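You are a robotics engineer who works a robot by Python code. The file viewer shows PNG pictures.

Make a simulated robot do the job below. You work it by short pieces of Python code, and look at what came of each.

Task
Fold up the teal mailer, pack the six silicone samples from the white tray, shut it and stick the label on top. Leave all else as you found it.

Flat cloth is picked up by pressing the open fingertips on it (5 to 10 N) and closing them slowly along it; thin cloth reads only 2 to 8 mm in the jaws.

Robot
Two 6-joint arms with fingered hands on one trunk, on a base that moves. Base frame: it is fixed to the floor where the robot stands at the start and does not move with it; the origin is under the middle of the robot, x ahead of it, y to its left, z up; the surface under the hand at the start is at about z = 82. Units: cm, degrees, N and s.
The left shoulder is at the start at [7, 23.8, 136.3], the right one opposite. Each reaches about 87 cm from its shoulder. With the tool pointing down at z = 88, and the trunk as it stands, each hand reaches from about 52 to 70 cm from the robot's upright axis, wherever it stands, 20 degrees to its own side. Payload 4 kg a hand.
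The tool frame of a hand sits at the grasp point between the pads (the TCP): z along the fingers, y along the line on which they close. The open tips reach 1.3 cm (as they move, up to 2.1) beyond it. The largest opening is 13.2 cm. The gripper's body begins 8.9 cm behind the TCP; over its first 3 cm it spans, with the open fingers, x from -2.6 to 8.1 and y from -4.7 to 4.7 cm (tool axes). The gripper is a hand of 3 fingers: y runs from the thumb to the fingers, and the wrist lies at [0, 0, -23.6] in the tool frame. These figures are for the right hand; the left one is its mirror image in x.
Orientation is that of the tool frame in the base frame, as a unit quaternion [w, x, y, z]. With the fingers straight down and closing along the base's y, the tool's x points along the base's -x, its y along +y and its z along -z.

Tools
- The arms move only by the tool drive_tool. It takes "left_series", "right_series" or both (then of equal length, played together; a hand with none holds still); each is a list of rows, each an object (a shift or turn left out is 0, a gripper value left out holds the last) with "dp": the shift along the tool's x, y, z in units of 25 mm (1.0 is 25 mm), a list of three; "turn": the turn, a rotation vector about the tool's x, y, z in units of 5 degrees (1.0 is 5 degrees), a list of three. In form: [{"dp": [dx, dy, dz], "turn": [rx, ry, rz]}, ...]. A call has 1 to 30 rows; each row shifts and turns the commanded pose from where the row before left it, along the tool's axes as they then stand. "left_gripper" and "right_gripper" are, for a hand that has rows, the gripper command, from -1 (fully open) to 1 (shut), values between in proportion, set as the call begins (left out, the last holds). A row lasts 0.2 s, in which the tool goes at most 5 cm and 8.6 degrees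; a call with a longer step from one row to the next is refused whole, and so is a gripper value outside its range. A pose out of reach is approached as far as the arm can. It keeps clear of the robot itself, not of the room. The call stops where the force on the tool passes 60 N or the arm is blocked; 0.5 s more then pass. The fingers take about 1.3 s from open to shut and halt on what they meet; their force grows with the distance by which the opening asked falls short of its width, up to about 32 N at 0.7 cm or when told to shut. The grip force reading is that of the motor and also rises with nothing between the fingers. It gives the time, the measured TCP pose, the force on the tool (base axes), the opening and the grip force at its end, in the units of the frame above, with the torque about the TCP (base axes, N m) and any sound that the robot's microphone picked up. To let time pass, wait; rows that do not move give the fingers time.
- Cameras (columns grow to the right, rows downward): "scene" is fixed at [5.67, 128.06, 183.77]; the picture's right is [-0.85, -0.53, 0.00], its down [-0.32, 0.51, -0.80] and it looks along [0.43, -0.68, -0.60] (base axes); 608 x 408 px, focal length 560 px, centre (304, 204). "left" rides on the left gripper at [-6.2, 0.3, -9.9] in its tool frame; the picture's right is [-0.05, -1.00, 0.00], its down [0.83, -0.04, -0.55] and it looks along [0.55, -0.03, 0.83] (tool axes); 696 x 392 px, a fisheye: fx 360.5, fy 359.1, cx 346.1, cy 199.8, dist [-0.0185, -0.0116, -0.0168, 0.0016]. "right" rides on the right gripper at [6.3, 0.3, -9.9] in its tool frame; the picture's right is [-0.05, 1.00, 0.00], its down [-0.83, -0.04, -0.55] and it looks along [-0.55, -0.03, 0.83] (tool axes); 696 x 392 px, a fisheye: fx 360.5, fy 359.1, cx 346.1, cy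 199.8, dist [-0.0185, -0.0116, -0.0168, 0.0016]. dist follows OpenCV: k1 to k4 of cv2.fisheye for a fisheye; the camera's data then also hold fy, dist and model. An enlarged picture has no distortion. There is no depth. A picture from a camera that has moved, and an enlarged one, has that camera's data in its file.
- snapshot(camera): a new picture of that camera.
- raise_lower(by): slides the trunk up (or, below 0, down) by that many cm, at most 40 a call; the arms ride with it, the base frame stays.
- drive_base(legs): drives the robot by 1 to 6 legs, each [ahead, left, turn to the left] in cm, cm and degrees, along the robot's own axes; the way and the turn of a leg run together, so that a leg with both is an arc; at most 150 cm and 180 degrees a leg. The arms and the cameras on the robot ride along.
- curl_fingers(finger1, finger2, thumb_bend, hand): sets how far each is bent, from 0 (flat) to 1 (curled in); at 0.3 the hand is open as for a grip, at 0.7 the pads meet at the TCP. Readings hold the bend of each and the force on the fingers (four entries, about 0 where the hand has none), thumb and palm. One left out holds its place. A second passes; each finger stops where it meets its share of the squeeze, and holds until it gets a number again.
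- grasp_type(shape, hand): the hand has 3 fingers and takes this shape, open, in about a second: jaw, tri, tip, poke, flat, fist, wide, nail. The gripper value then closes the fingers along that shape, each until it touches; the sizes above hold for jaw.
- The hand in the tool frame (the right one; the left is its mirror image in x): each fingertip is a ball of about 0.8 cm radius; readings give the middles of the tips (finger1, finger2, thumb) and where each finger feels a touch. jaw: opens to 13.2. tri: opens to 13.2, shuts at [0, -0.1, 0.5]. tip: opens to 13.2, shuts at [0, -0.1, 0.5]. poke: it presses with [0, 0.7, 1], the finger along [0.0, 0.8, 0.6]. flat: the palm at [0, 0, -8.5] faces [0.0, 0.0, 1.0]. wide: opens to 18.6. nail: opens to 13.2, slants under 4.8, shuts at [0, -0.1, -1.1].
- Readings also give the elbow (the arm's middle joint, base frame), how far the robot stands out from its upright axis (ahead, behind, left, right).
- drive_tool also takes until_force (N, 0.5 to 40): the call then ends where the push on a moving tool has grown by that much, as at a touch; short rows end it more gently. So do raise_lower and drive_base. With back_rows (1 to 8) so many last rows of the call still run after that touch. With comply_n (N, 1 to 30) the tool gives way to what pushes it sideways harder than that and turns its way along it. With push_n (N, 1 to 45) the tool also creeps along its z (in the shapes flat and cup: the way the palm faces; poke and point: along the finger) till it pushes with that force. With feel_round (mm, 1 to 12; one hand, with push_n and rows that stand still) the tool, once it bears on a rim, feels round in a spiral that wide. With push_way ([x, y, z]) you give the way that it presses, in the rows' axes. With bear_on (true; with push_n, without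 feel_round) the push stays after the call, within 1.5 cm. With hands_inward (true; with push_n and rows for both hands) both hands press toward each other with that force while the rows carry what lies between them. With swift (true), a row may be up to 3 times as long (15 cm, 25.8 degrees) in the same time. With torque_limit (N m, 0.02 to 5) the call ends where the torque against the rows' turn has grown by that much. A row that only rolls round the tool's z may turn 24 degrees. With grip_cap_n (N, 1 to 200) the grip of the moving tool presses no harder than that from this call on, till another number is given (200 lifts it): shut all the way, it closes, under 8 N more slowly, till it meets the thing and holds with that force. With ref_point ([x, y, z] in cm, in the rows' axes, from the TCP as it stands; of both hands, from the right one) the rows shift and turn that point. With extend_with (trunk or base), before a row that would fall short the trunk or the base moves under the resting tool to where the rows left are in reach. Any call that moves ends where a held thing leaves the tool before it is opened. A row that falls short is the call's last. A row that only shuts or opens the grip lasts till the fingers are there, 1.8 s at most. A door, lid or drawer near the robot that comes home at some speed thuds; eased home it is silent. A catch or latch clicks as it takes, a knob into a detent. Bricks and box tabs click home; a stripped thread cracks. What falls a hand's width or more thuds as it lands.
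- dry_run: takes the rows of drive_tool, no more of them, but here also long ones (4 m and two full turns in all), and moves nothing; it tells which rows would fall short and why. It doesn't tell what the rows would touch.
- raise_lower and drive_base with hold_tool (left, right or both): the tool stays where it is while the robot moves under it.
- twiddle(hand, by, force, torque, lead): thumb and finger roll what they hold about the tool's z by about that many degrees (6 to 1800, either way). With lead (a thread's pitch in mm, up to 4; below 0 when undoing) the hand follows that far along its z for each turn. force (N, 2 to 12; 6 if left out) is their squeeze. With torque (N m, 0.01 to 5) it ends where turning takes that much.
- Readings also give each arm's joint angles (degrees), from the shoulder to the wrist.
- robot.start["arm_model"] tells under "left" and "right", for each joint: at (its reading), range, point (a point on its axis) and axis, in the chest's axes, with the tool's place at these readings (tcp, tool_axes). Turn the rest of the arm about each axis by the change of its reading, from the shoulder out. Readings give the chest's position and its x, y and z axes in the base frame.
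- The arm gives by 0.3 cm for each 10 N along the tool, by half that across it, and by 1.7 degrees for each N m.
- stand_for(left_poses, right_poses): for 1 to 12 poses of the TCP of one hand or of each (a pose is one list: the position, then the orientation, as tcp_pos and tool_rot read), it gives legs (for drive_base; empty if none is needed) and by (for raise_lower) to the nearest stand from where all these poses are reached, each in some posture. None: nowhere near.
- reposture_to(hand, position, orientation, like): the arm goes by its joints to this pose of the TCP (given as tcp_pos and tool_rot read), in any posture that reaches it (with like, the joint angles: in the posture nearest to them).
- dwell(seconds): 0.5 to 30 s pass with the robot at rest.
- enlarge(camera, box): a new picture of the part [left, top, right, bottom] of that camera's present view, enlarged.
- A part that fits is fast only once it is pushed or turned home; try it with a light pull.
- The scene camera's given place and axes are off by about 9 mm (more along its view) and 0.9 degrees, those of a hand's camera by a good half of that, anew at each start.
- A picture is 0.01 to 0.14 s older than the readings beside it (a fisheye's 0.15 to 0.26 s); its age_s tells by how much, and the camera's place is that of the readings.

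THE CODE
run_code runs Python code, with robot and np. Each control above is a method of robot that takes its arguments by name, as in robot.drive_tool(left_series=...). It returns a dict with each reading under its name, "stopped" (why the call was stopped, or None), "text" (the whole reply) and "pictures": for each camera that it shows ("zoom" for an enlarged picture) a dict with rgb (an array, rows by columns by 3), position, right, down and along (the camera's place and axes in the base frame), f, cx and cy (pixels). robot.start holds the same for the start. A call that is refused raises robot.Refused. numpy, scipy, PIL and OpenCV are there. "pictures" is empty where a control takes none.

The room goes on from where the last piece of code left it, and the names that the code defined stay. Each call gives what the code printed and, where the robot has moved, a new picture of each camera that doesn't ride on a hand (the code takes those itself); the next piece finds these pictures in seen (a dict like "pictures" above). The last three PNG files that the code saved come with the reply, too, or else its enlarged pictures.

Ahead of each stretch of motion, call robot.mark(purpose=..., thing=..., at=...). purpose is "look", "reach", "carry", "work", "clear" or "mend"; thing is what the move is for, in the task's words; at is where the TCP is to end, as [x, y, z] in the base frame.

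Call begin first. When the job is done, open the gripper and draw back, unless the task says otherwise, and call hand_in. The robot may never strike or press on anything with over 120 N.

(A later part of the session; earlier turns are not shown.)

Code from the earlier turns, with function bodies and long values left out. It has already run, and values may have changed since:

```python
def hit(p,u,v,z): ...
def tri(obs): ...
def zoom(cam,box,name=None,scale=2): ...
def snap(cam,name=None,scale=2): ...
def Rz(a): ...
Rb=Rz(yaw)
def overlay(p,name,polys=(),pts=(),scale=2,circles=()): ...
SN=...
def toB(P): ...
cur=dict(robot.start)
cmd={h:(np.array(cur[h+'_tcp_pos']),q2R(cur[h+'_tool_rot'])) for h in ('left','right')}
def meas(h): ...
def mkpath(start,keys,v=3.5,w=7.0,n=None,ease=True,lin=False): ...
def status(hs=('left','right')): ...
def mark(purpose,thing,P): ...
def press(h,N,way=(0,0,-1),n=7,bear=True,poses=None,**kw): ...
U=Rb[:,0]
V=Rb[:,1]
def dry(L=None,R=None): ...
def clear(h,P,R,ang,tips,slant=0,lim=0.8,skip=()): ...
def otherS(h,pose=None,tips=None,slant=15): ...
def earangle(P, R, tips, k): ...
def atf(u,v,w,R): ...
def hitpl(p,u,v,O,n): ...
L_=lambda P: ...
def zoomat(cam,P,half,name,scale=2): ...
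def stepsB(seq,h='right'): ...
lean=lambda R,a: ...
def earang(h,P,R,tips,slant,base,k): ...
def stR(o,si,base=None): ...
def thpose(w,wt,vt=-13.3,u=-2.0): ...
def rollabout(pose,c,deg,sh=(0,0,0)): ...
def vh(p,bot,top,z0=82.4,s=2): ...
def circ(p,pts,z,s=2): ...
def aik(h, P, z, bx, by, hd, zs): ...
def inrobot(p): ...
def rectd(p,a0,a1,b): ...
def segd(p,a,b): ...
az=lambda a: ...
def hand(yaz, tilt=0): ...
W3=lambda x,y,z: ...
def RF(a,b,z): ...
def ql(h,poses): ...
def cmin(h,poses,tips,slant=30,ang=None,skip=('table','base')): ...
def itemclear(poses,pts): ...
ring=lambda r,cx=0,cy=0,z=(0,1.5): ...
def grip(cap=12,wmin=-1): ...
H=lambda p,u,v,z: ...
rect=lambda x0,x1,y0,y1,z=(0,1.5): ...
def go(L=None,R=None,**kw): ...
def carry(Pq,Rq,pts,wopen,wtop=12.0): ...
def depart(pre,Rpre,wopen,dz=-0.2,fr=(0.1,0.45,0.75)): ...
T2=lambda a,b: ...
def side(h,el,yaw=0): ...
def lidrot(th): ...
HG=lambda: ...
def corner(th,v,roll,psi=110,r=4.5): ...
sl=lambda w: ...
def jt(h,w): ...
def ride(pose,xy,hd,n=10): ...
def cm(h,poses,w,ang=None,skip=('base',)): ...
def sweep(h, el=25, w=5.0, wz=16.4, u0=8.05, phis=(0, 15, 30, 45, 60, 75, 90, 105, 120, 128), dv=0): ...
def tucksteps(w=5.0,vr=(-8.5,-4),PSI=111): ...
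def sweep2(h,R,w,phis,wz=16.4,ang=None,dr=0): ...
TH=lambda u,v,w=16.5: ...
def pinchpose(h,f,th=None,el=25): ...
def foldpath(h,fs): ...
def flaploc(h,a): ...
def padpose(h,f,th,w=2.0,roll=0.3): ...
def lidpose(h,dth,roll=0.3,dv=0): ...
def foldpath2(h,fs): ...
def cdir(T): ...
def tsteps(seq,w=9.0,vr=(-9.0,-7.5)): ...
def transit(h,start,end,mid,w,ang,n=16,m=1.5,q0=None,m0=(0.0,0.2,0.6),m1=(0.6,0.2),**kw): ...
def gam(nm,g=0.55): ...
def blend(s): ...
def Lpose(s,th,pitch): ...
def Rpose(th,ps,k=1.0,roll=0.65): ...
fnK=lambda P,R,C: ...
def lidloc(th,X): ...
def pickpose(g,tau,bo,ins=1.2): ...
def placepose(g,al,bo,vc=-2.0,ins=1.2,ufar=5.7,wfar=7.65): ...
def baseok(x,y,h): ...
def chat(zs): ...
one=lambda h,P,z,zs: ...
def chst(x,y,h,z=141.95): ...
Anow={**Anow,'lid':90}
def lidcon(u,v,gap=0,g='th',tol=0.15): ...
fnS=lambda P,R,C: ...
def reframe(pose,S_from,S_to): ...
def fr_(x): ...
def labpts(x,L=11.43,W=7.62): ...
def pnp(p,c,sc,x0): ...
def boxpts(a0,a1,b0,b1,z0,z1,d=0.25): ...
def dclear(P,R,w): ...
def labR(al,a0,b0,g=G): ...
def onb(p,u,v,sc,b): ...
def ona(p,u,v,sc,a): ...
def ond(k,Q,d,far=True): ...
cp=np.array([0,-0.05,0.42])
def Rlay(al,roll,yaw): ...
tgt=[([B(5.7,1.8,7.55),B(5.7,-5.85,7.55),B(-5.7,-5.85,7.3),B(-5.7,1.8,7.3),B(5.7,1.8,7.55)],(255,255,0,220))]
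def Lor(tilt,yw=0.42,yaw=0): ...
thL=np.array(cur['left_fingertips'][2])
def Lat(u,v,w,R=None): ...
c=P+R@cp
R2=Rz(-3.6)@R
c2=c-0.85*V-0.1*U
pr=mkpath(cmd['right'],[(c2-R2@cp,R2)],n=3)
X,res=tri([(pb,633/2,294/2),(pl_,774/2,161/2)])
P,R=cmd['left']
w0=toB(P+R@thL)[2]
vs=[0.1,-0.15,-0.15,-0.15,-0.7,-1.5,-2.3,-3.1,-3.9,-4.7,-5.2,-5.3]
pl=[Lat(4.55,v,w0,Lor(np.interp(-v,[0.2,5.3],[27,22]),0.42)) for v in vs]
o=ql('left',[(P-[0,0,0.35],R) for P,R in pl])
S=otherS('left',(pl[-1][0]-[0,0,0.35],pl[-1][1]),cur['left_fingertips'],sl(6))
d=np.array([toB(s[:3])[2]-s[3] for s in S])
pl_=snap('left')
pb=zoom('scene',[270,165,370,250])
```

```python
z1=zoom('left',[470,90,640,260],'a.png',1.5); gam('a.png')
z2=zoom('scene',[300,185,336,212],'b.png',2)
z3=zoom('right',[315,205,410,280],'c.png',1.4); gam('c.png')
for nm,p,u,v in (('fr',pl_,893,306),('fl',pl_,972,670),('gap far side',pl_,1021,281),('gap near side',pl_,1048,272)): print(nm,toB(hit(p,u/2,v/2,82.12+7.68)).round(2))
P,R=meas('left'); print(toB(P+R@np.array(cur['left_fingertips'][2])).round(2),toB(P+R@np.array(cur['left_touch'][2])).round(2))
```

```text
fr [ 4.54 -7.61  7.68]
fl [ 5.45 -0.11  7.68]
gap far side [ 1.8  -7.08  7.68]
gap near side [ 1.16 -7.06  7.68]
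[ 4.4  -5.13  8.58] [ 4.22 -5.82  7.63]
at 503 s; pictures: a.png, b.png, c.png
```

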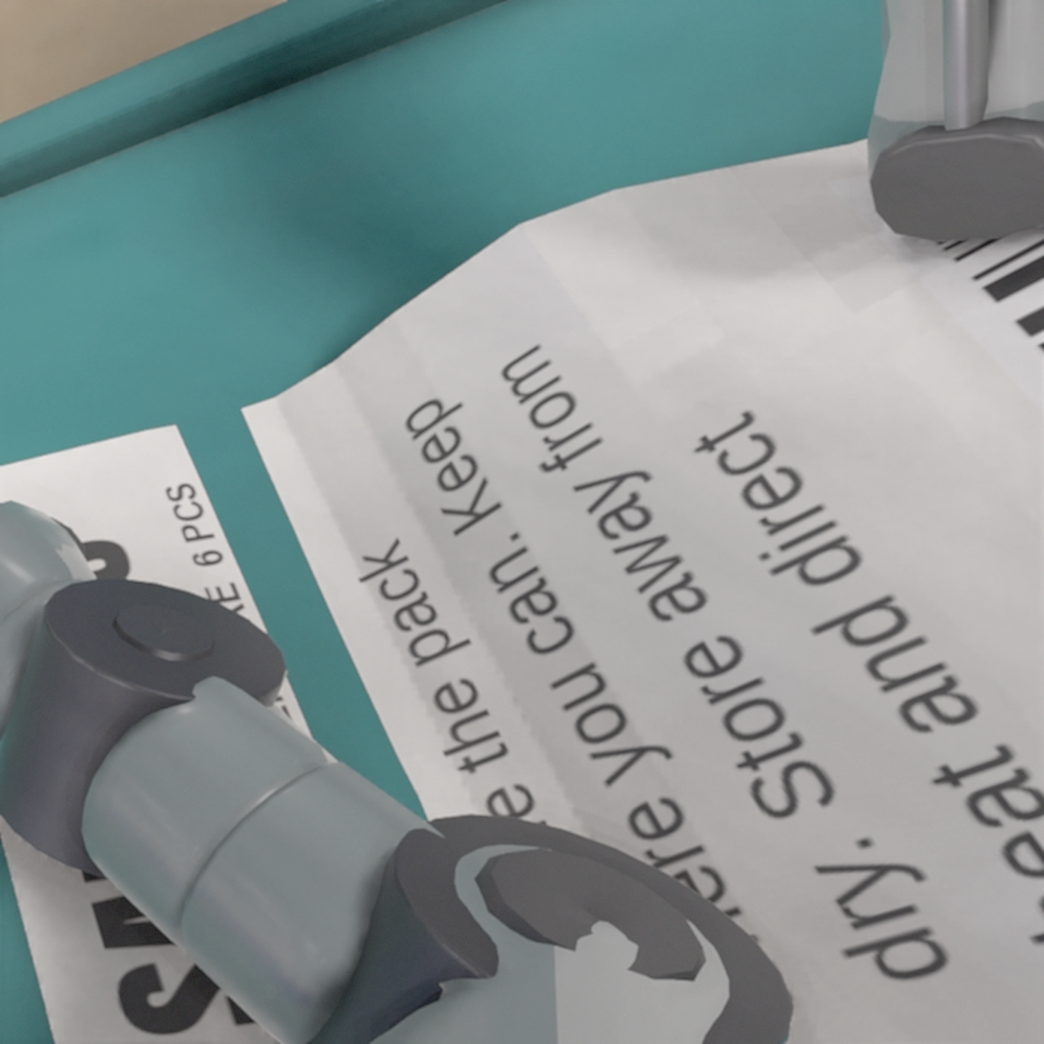

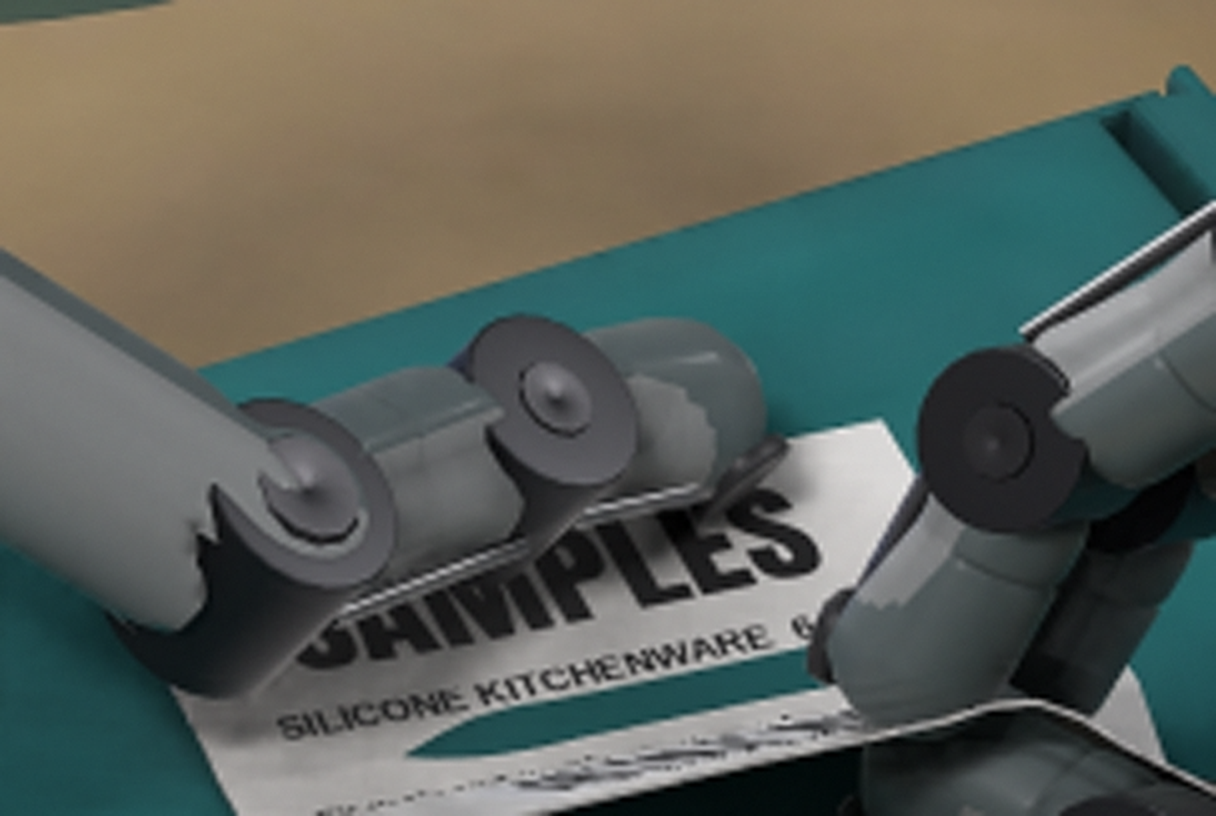

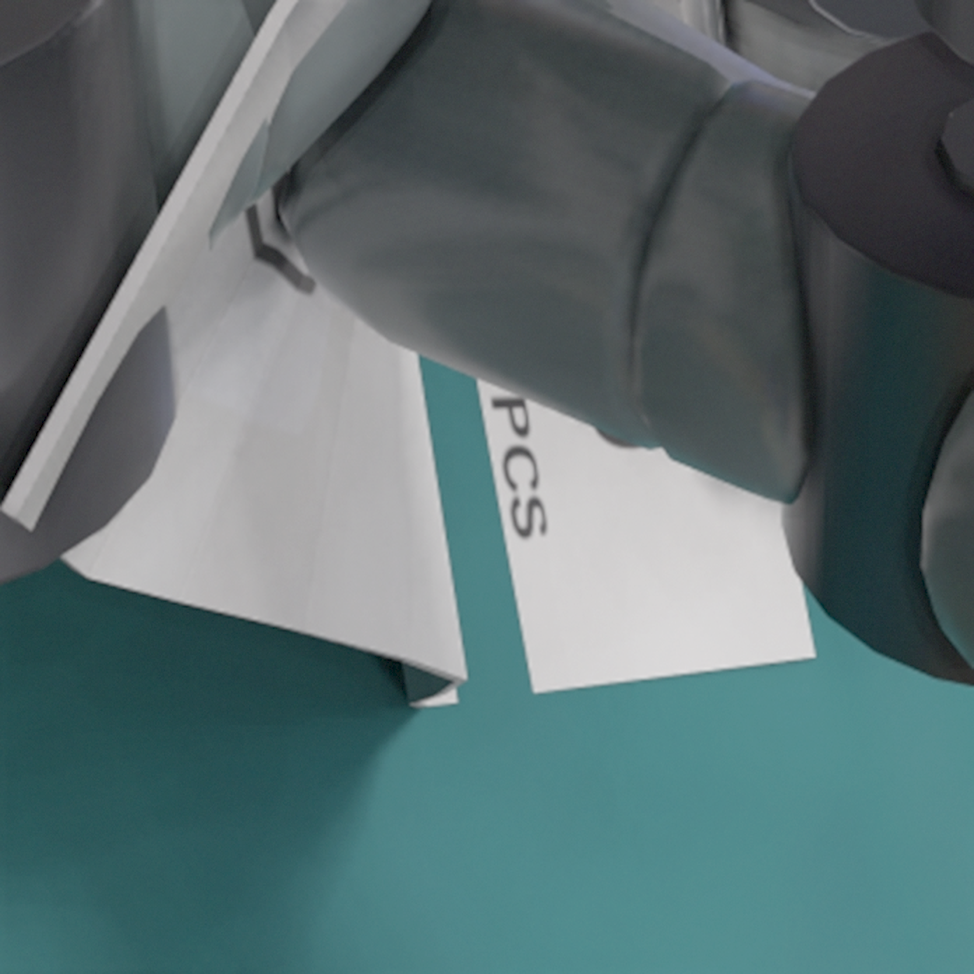

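```python
P,R=cmd['left']; t0=toB(P+R@thL)
pl=[Lat(t0[0],t0[1],t0[2]+0.7,R),Lat(4.2,-4.6,t0[2]+1.3,R),Lat(3.9,-3.9,t0[2]+1.4,Lor(23.5,0.42))]
assert dry(L=pl)
mark('work','label',pl[-1][0])
r=go(L=pl); cmd['left']=meas('left'); status(['right'])
pl_=snap('left'); pl_=snap('left'); overlay(pl_,'l.png',tgt); pb=zoom('scene',[285,175,355,235]); overlay(pb,'s.png',tgt); z3=zoom('right',[315,205,410,280],'c.png',1.4); gam('c.png')
```

```text
t 503.9 stopped: None
left B [ 7.3  -4.43 11.59] err [-0.03 -0.19 -0.28] 0.34 F [ 1.4  -0.22  0.4 ] w 6.05 ff [0.0, 0.0, 0.0, 0.0, 0.0, 0.0] q [ 29.9  -9.3  41.1  59.7 -80.7 -43.8]
   | right_touch: [[1.15, -0.07, 0.24], [-0.93, -0.36, 0.58], [-0.1, -0.09, 0.47]] | left joints allow a turn about the tool's z of: [120.0, -210.0]
t 503.9 stopped: None
right B [-3.57 -4.08 11.42] err [-0.01 -0.04 -0.01] 0.22 F [ 0.92 -0.97  0.2 ] w 0.0 ff [4.2, 4.8, 0.1, 0.0, 8.9, 0.0] q [-29.6  -9.4 103.   72.6 -36.8 -63.1]
   | right_touch: [[1.15, -0.07, 0.24], [-0.93, -0.36, 0.58], [-0.1, -0.09, 0.47]] | left joints allow a turn about the tool's z of: [120.0, -210.0]
at 504 s; pictures: scene, l.png, s.png, c.png
```

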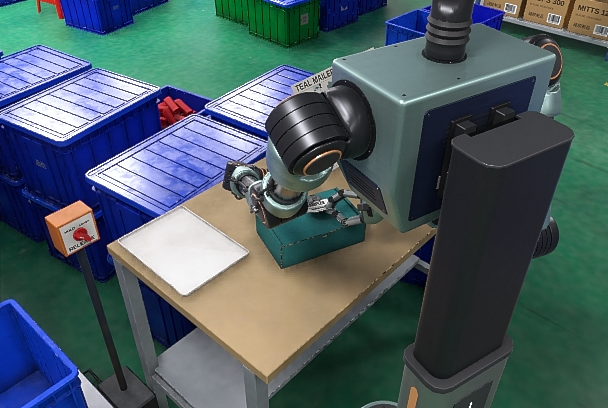

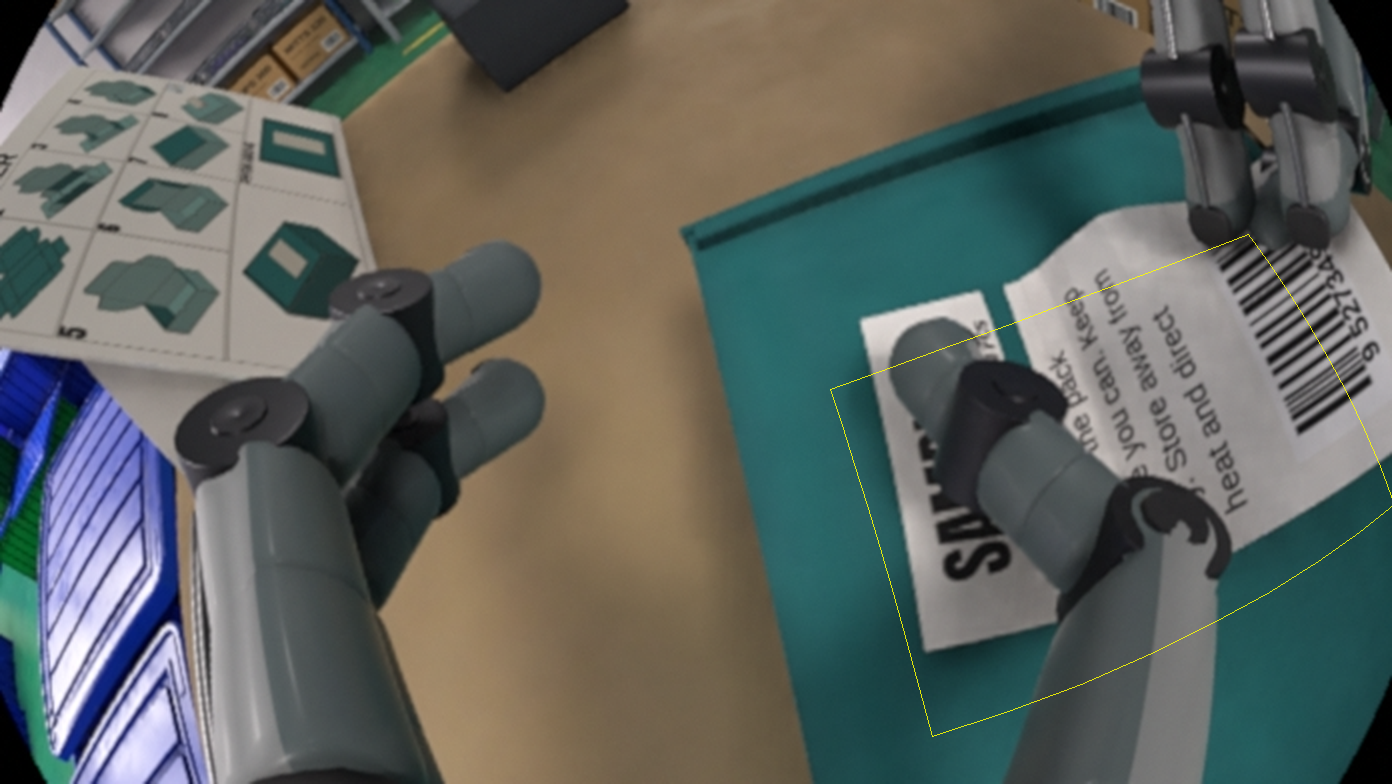

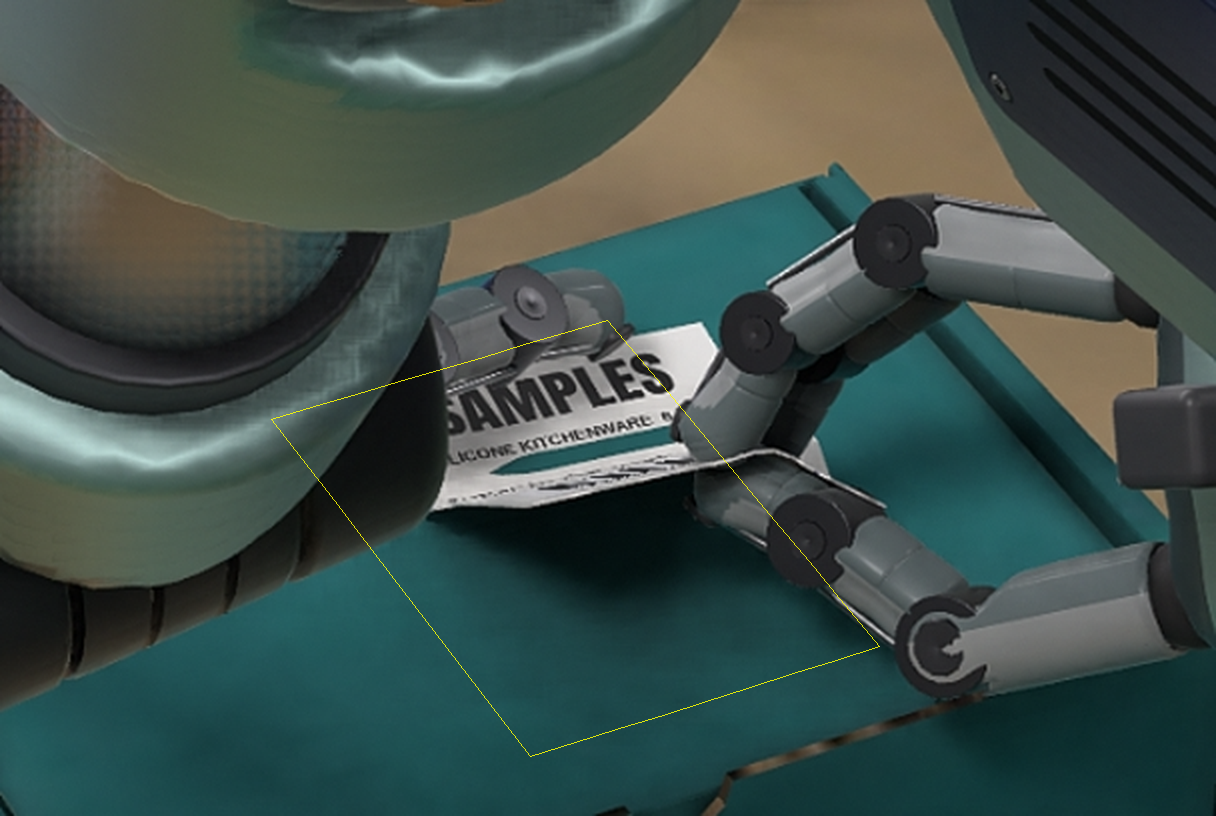

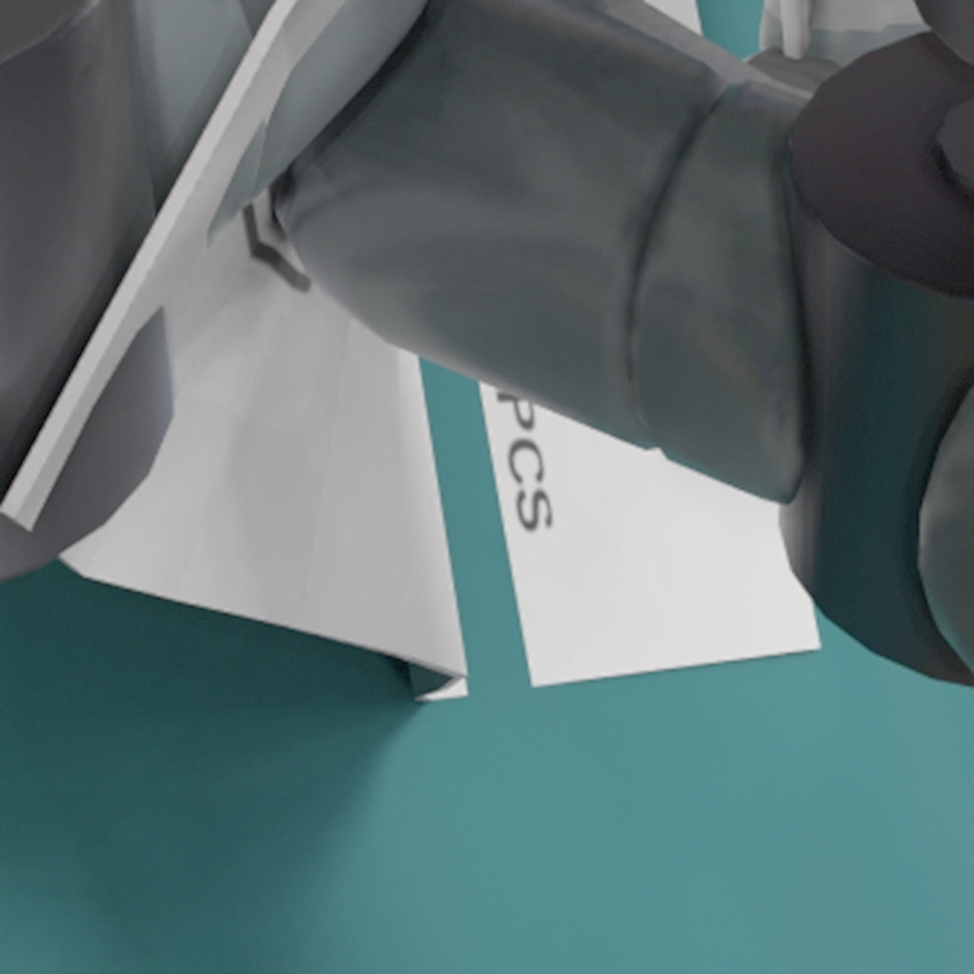

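```python
P,R=cmd['right']; c=P+R@cp
pr=[(c+Rb@np.array(d)-Rz(y)@R@cp,Rz(y)@R) for d,y in (((-0.3,-0.02,0.05),0.3),((-0.6,-0.05,0.1),0.7),((-0.85,-0.08,0.15),1.0))]
print(ql('right',pr)[:,1].round(1),ql('right',[cmd['right']])[:,1].round(1)); assert dry(R=pr)
mark('work','label',pr[-1][0])
r=go(R=pr,until_force=3.5)
pl_=snap('left','l.png'); pb=zoom('scene',[285,175,355,235],'s.png'); z3=zoom('right',[305,195,420,290],'c.png',1.4); gam('c.png')
```

```text
right q range [-30.  -9. 103.  72. -38. -63.] [-29.  -9. 104.  73. -37. -63.] max jump [0. 0. 0. 0. 0. 0.] err 0.0 q1 margin -2.4
right q range [-29. -10. 103.  72. -37. -63.] [-29. -10. 103.  72. -37. -63.] max jump [1. 0. 0. 0. 0. 0.] err 0.0 q1 margin -2.5
[-9.4 -9.2 -9. ] [-9.5]
t 504.9 stopped: None
right B [-4.42 -4.04 11.59] err [-0.02  0.08  0.01] 0.37 F [ 0.58 -0.01 -1.9 ] w 0.0 ff [4.0, 4.6, 0.0, 0.0, 8.8, 0.0] q [-30.8  -9.  104.1  73.1 -37.8 -63.9]
   | right_touch: [[1.15, -0.12, 0.15], [-0.98, -0.31, 0.62], [-0.1, -0.11, 0.39]] | right joints allow a turn about the tool's z of: [230.0, -110.0]
at 505 s; pictures: scene, l.png, s.png, c.png
```

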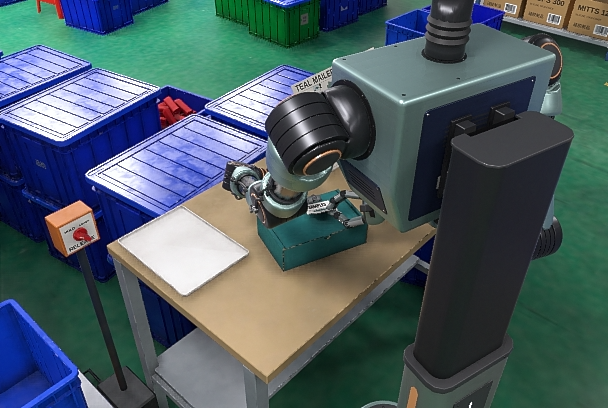

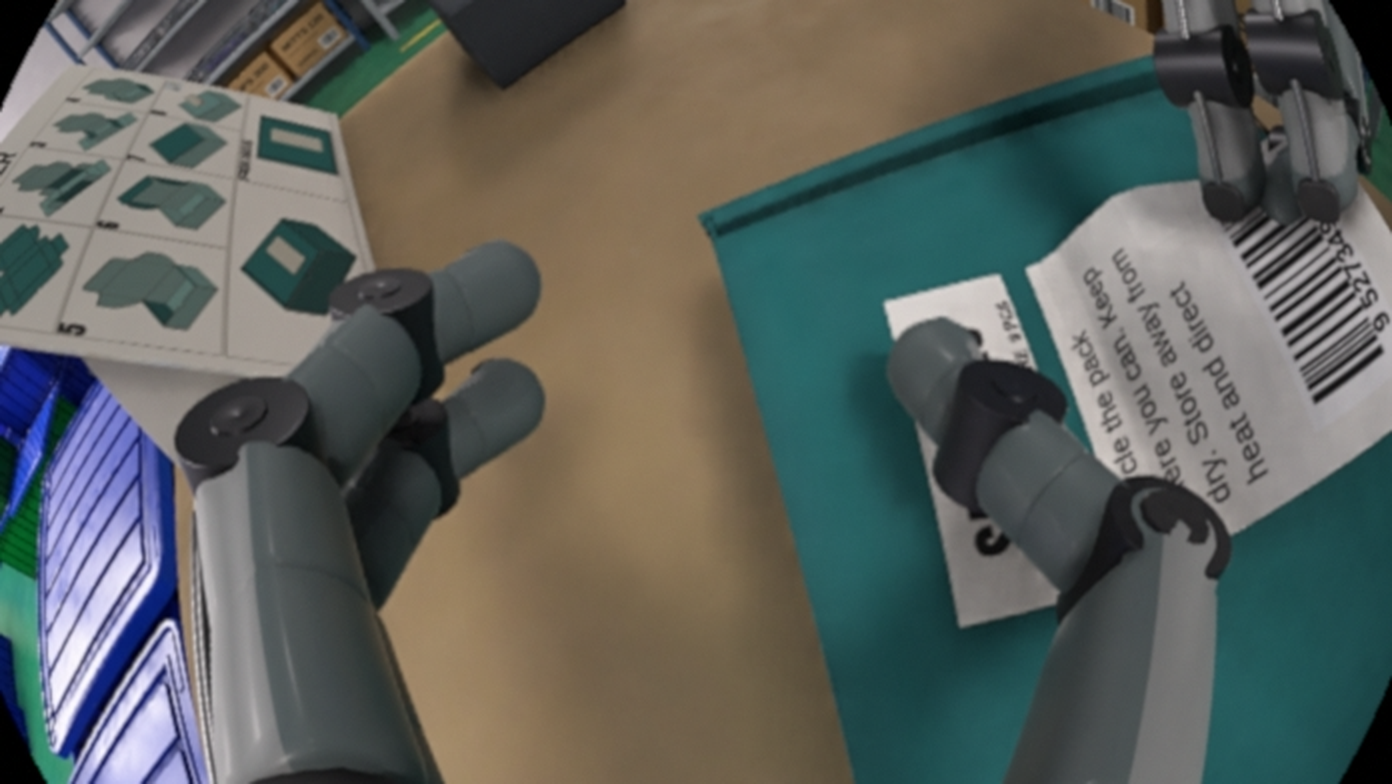

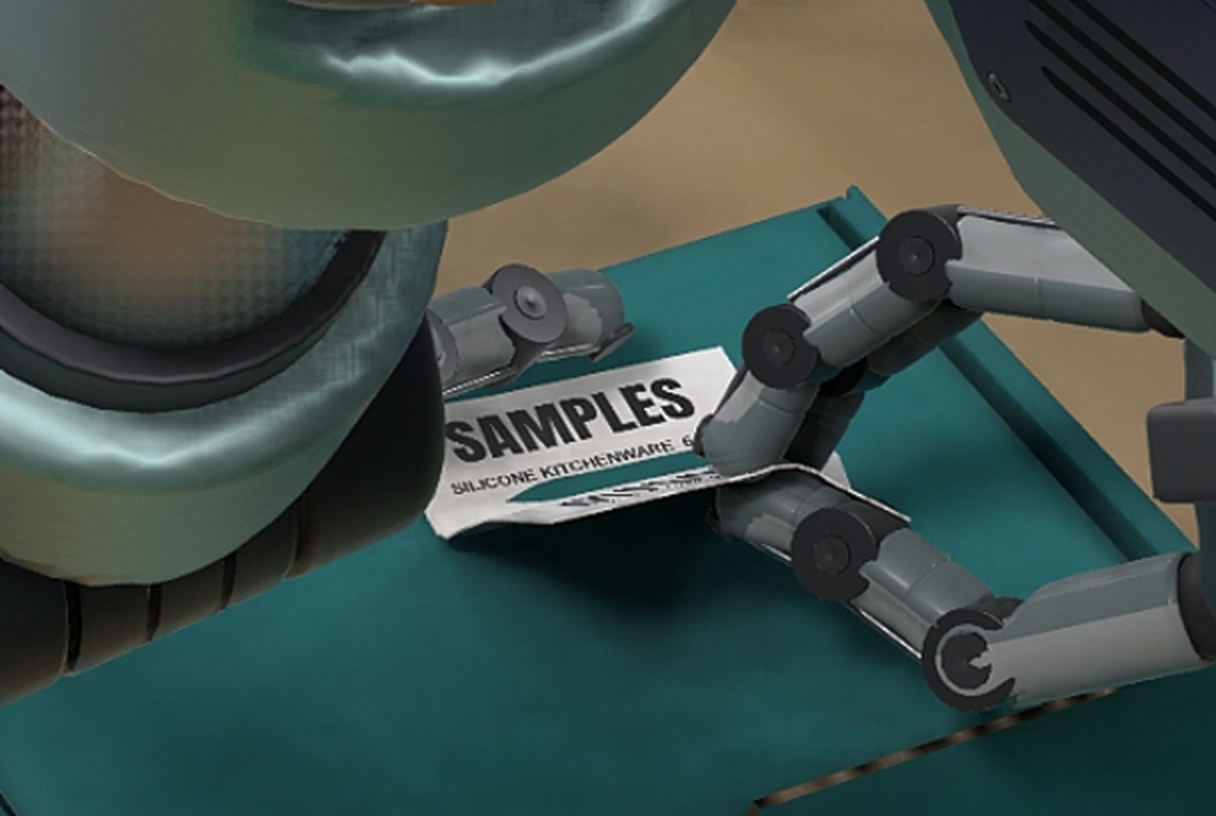

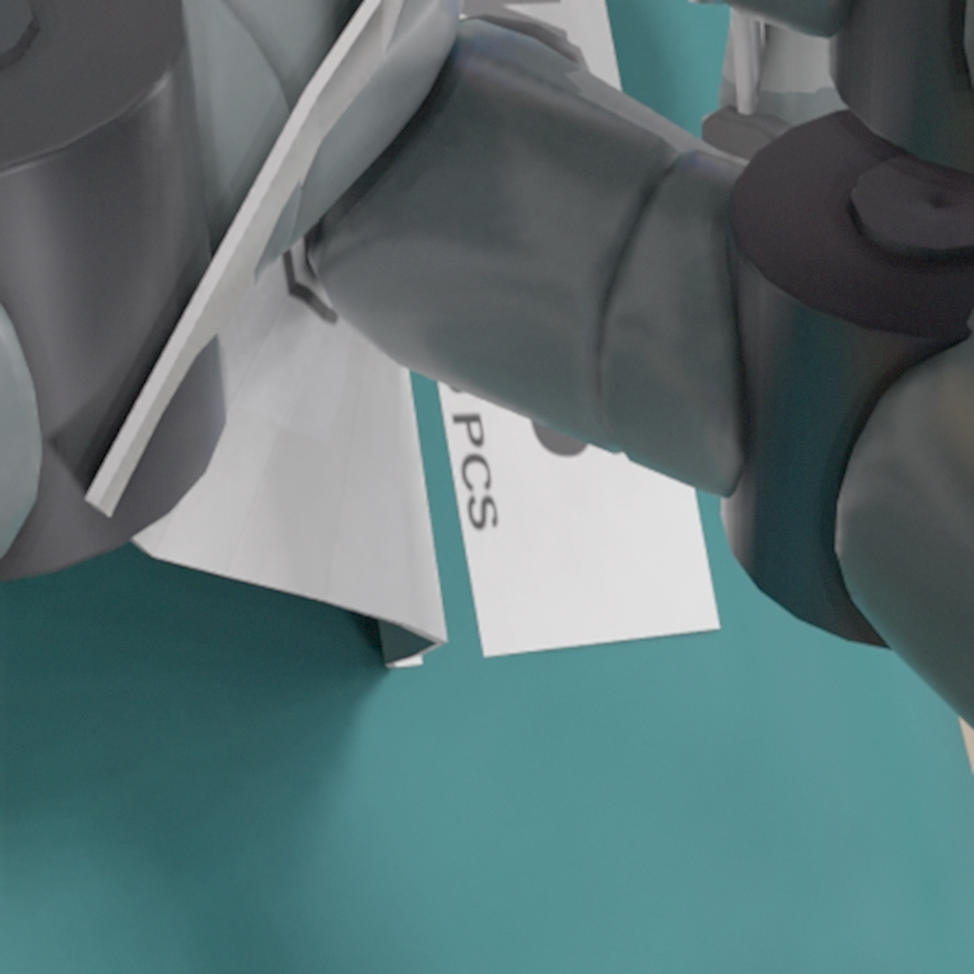

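```python
P,R=cmd['right']; wo=1.8
ds=[(0.1,0,0.05),(0.05,-0.05,0.2),(-0.4,-0.35,0.35),(-1.3,-1.1,0.45),(-2.4,-2.2,0.55),(-3.4,-3.6,0.8),(-4.1,-5.2,1.2),(-4.4,-6.5,1.6),(-4.5,-7.0,1.8)]
pr=[(P+Rb@np.array(d),Rz(0.9*i)@R) for i,d in enumerate(ds)]
print(ql('right',pr)[:,1].round(1)); cm('right',pr,[0.5,1.3]+[wo]*7); assert dry(R=pr)
mark('clear','label',pr[-1][0])
r=go(R=pr,rg=1-wo/6.6,grip_cap_n=200)
pl_=snap('left','l.png'); pb=zoom('scene',[270,165,370,250],'s.png'); pr_=snap('right'); pr_=snap('right','r.png')
```

```text
right q range [-37.  -9. 104.  72. -40. -64.] [-30.  10. 110.  90. -38. -62.] max jump [2. 4. 1. 4. 1. 1.] err 0.0 q1 margin -2.0
[-9.  -8.4 -7.4 -5.5 -2.8  0.7  4.9  8.6 10.5]
right clear {'F': (1, 'thm', 0.96), 'lid': (1, 'thm', 1.01), 'tuck': (1, 'thm', 1.1)}
t 507.1 stopped: None
right B [ -8.97 -11.19  13.35] err [-0.07 -0.06 -0.03] 0.24 F [ 0.75  0.9  -0.4 ] w 1.73 ff [0.0, 0.1, 0.0, 0.0, 0.6, 0.1] q [-37.6  10.7 110.8  90.1 -38.8 -64.3]
   | right_touch: [-, -, [-0.23, -1.07, 0.57]] | right joints allow a turn about the tool's z of: [230.0, -100.0]
at 507 s; pictures: scene, l.png, s.png, r.png
```

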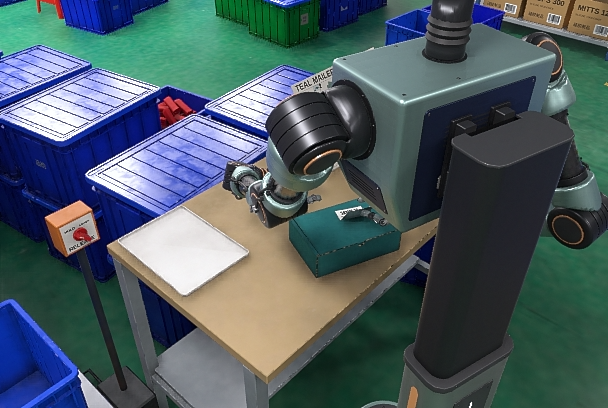

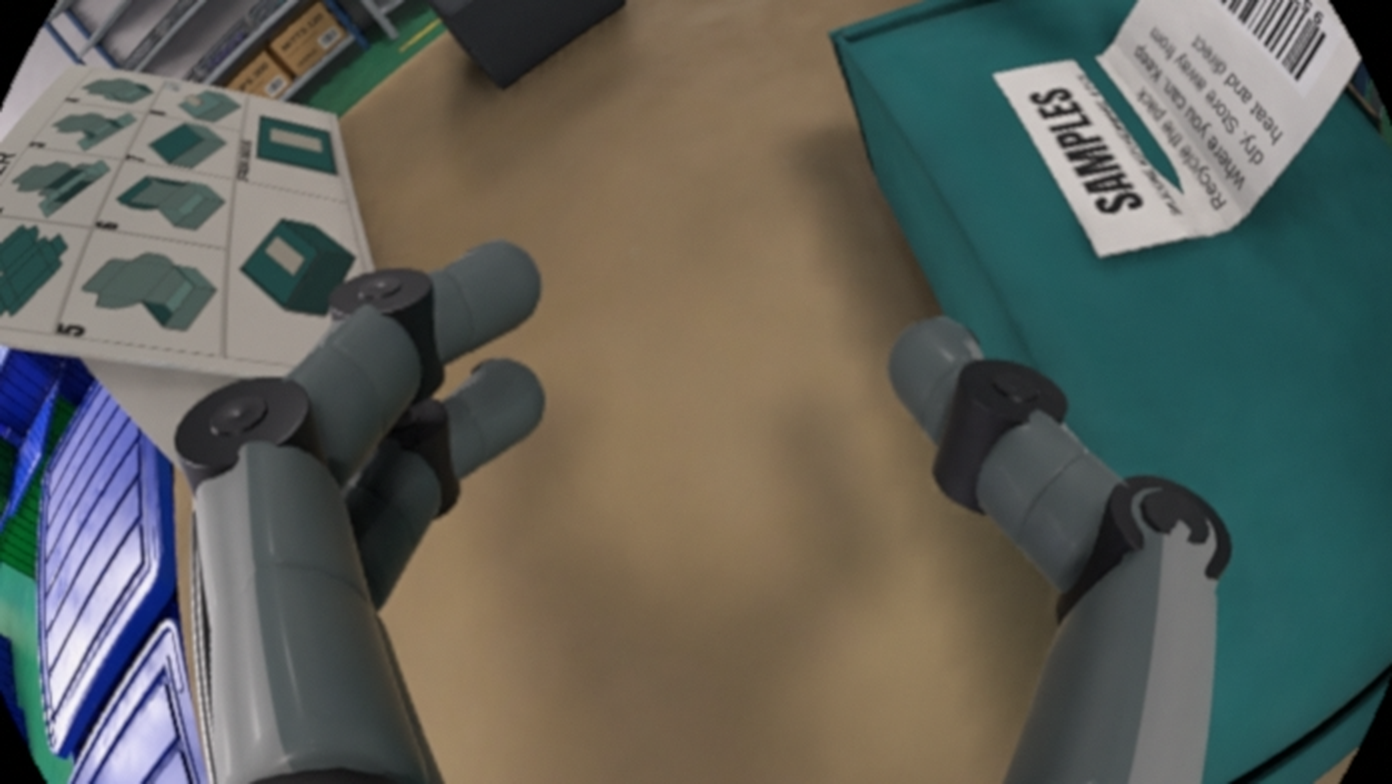

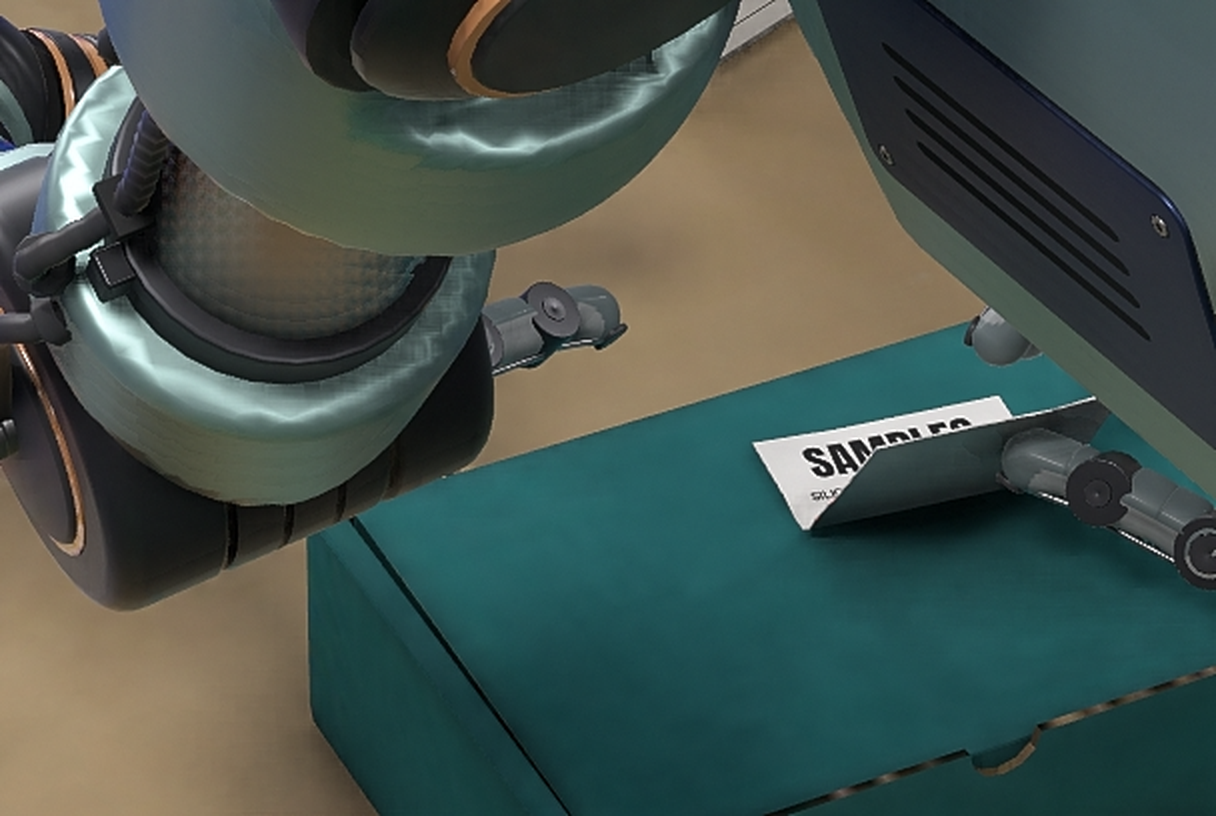

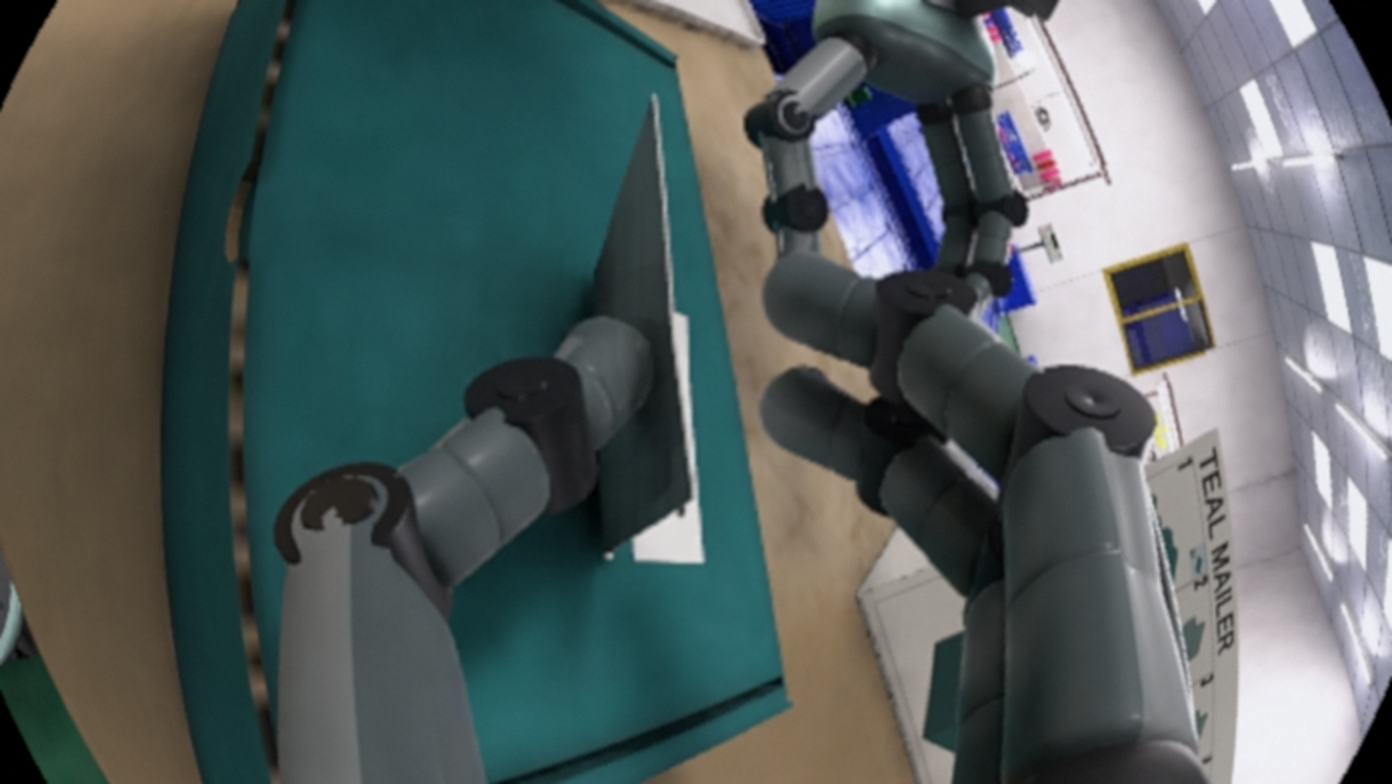

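```python
ps=snap('scene','s0.png',2)
pb=zoom('scene',[270,175,420,290],'s1.png',2)
pl_=snap('left','l0.png',2); pr_=snap('right','r0.png',2)
status()
print(pb['rgb'].shape)
```

```text
t 507.1 stopped: None
left B [ 7.26 -4.4  11.59] err [-0.03  0.04  0.  ] 0.16 F [-0.45 -0.03 -0.4 ] w 6.04 ff [0.1, 0.1, 0.0, 0.0, 0.1, 0.1] q [ 30.   -9.3  40.8  59.8 -80.6 -44. ]
right B [ -8.97 -11.19  13.35] err [-0.07 -0.06 -0.03] 0.24 F [ 0.75  0.9  -0.4 ] w 1.73 ff [0.0, 0.1, 0.0, 0.0, 0.6, 0.1] q [-37.6  10.7 110.8  90.1 -38.8 -64.3]
   | right_touch: [-, -, [-0.23, -1.07, 0.57]] | right joints allow a turn about the tool's z of: [230.0, -100.0]
(408, 608, 3)
at 507 s; pictures: s1.png, l0.png, r0.png
```

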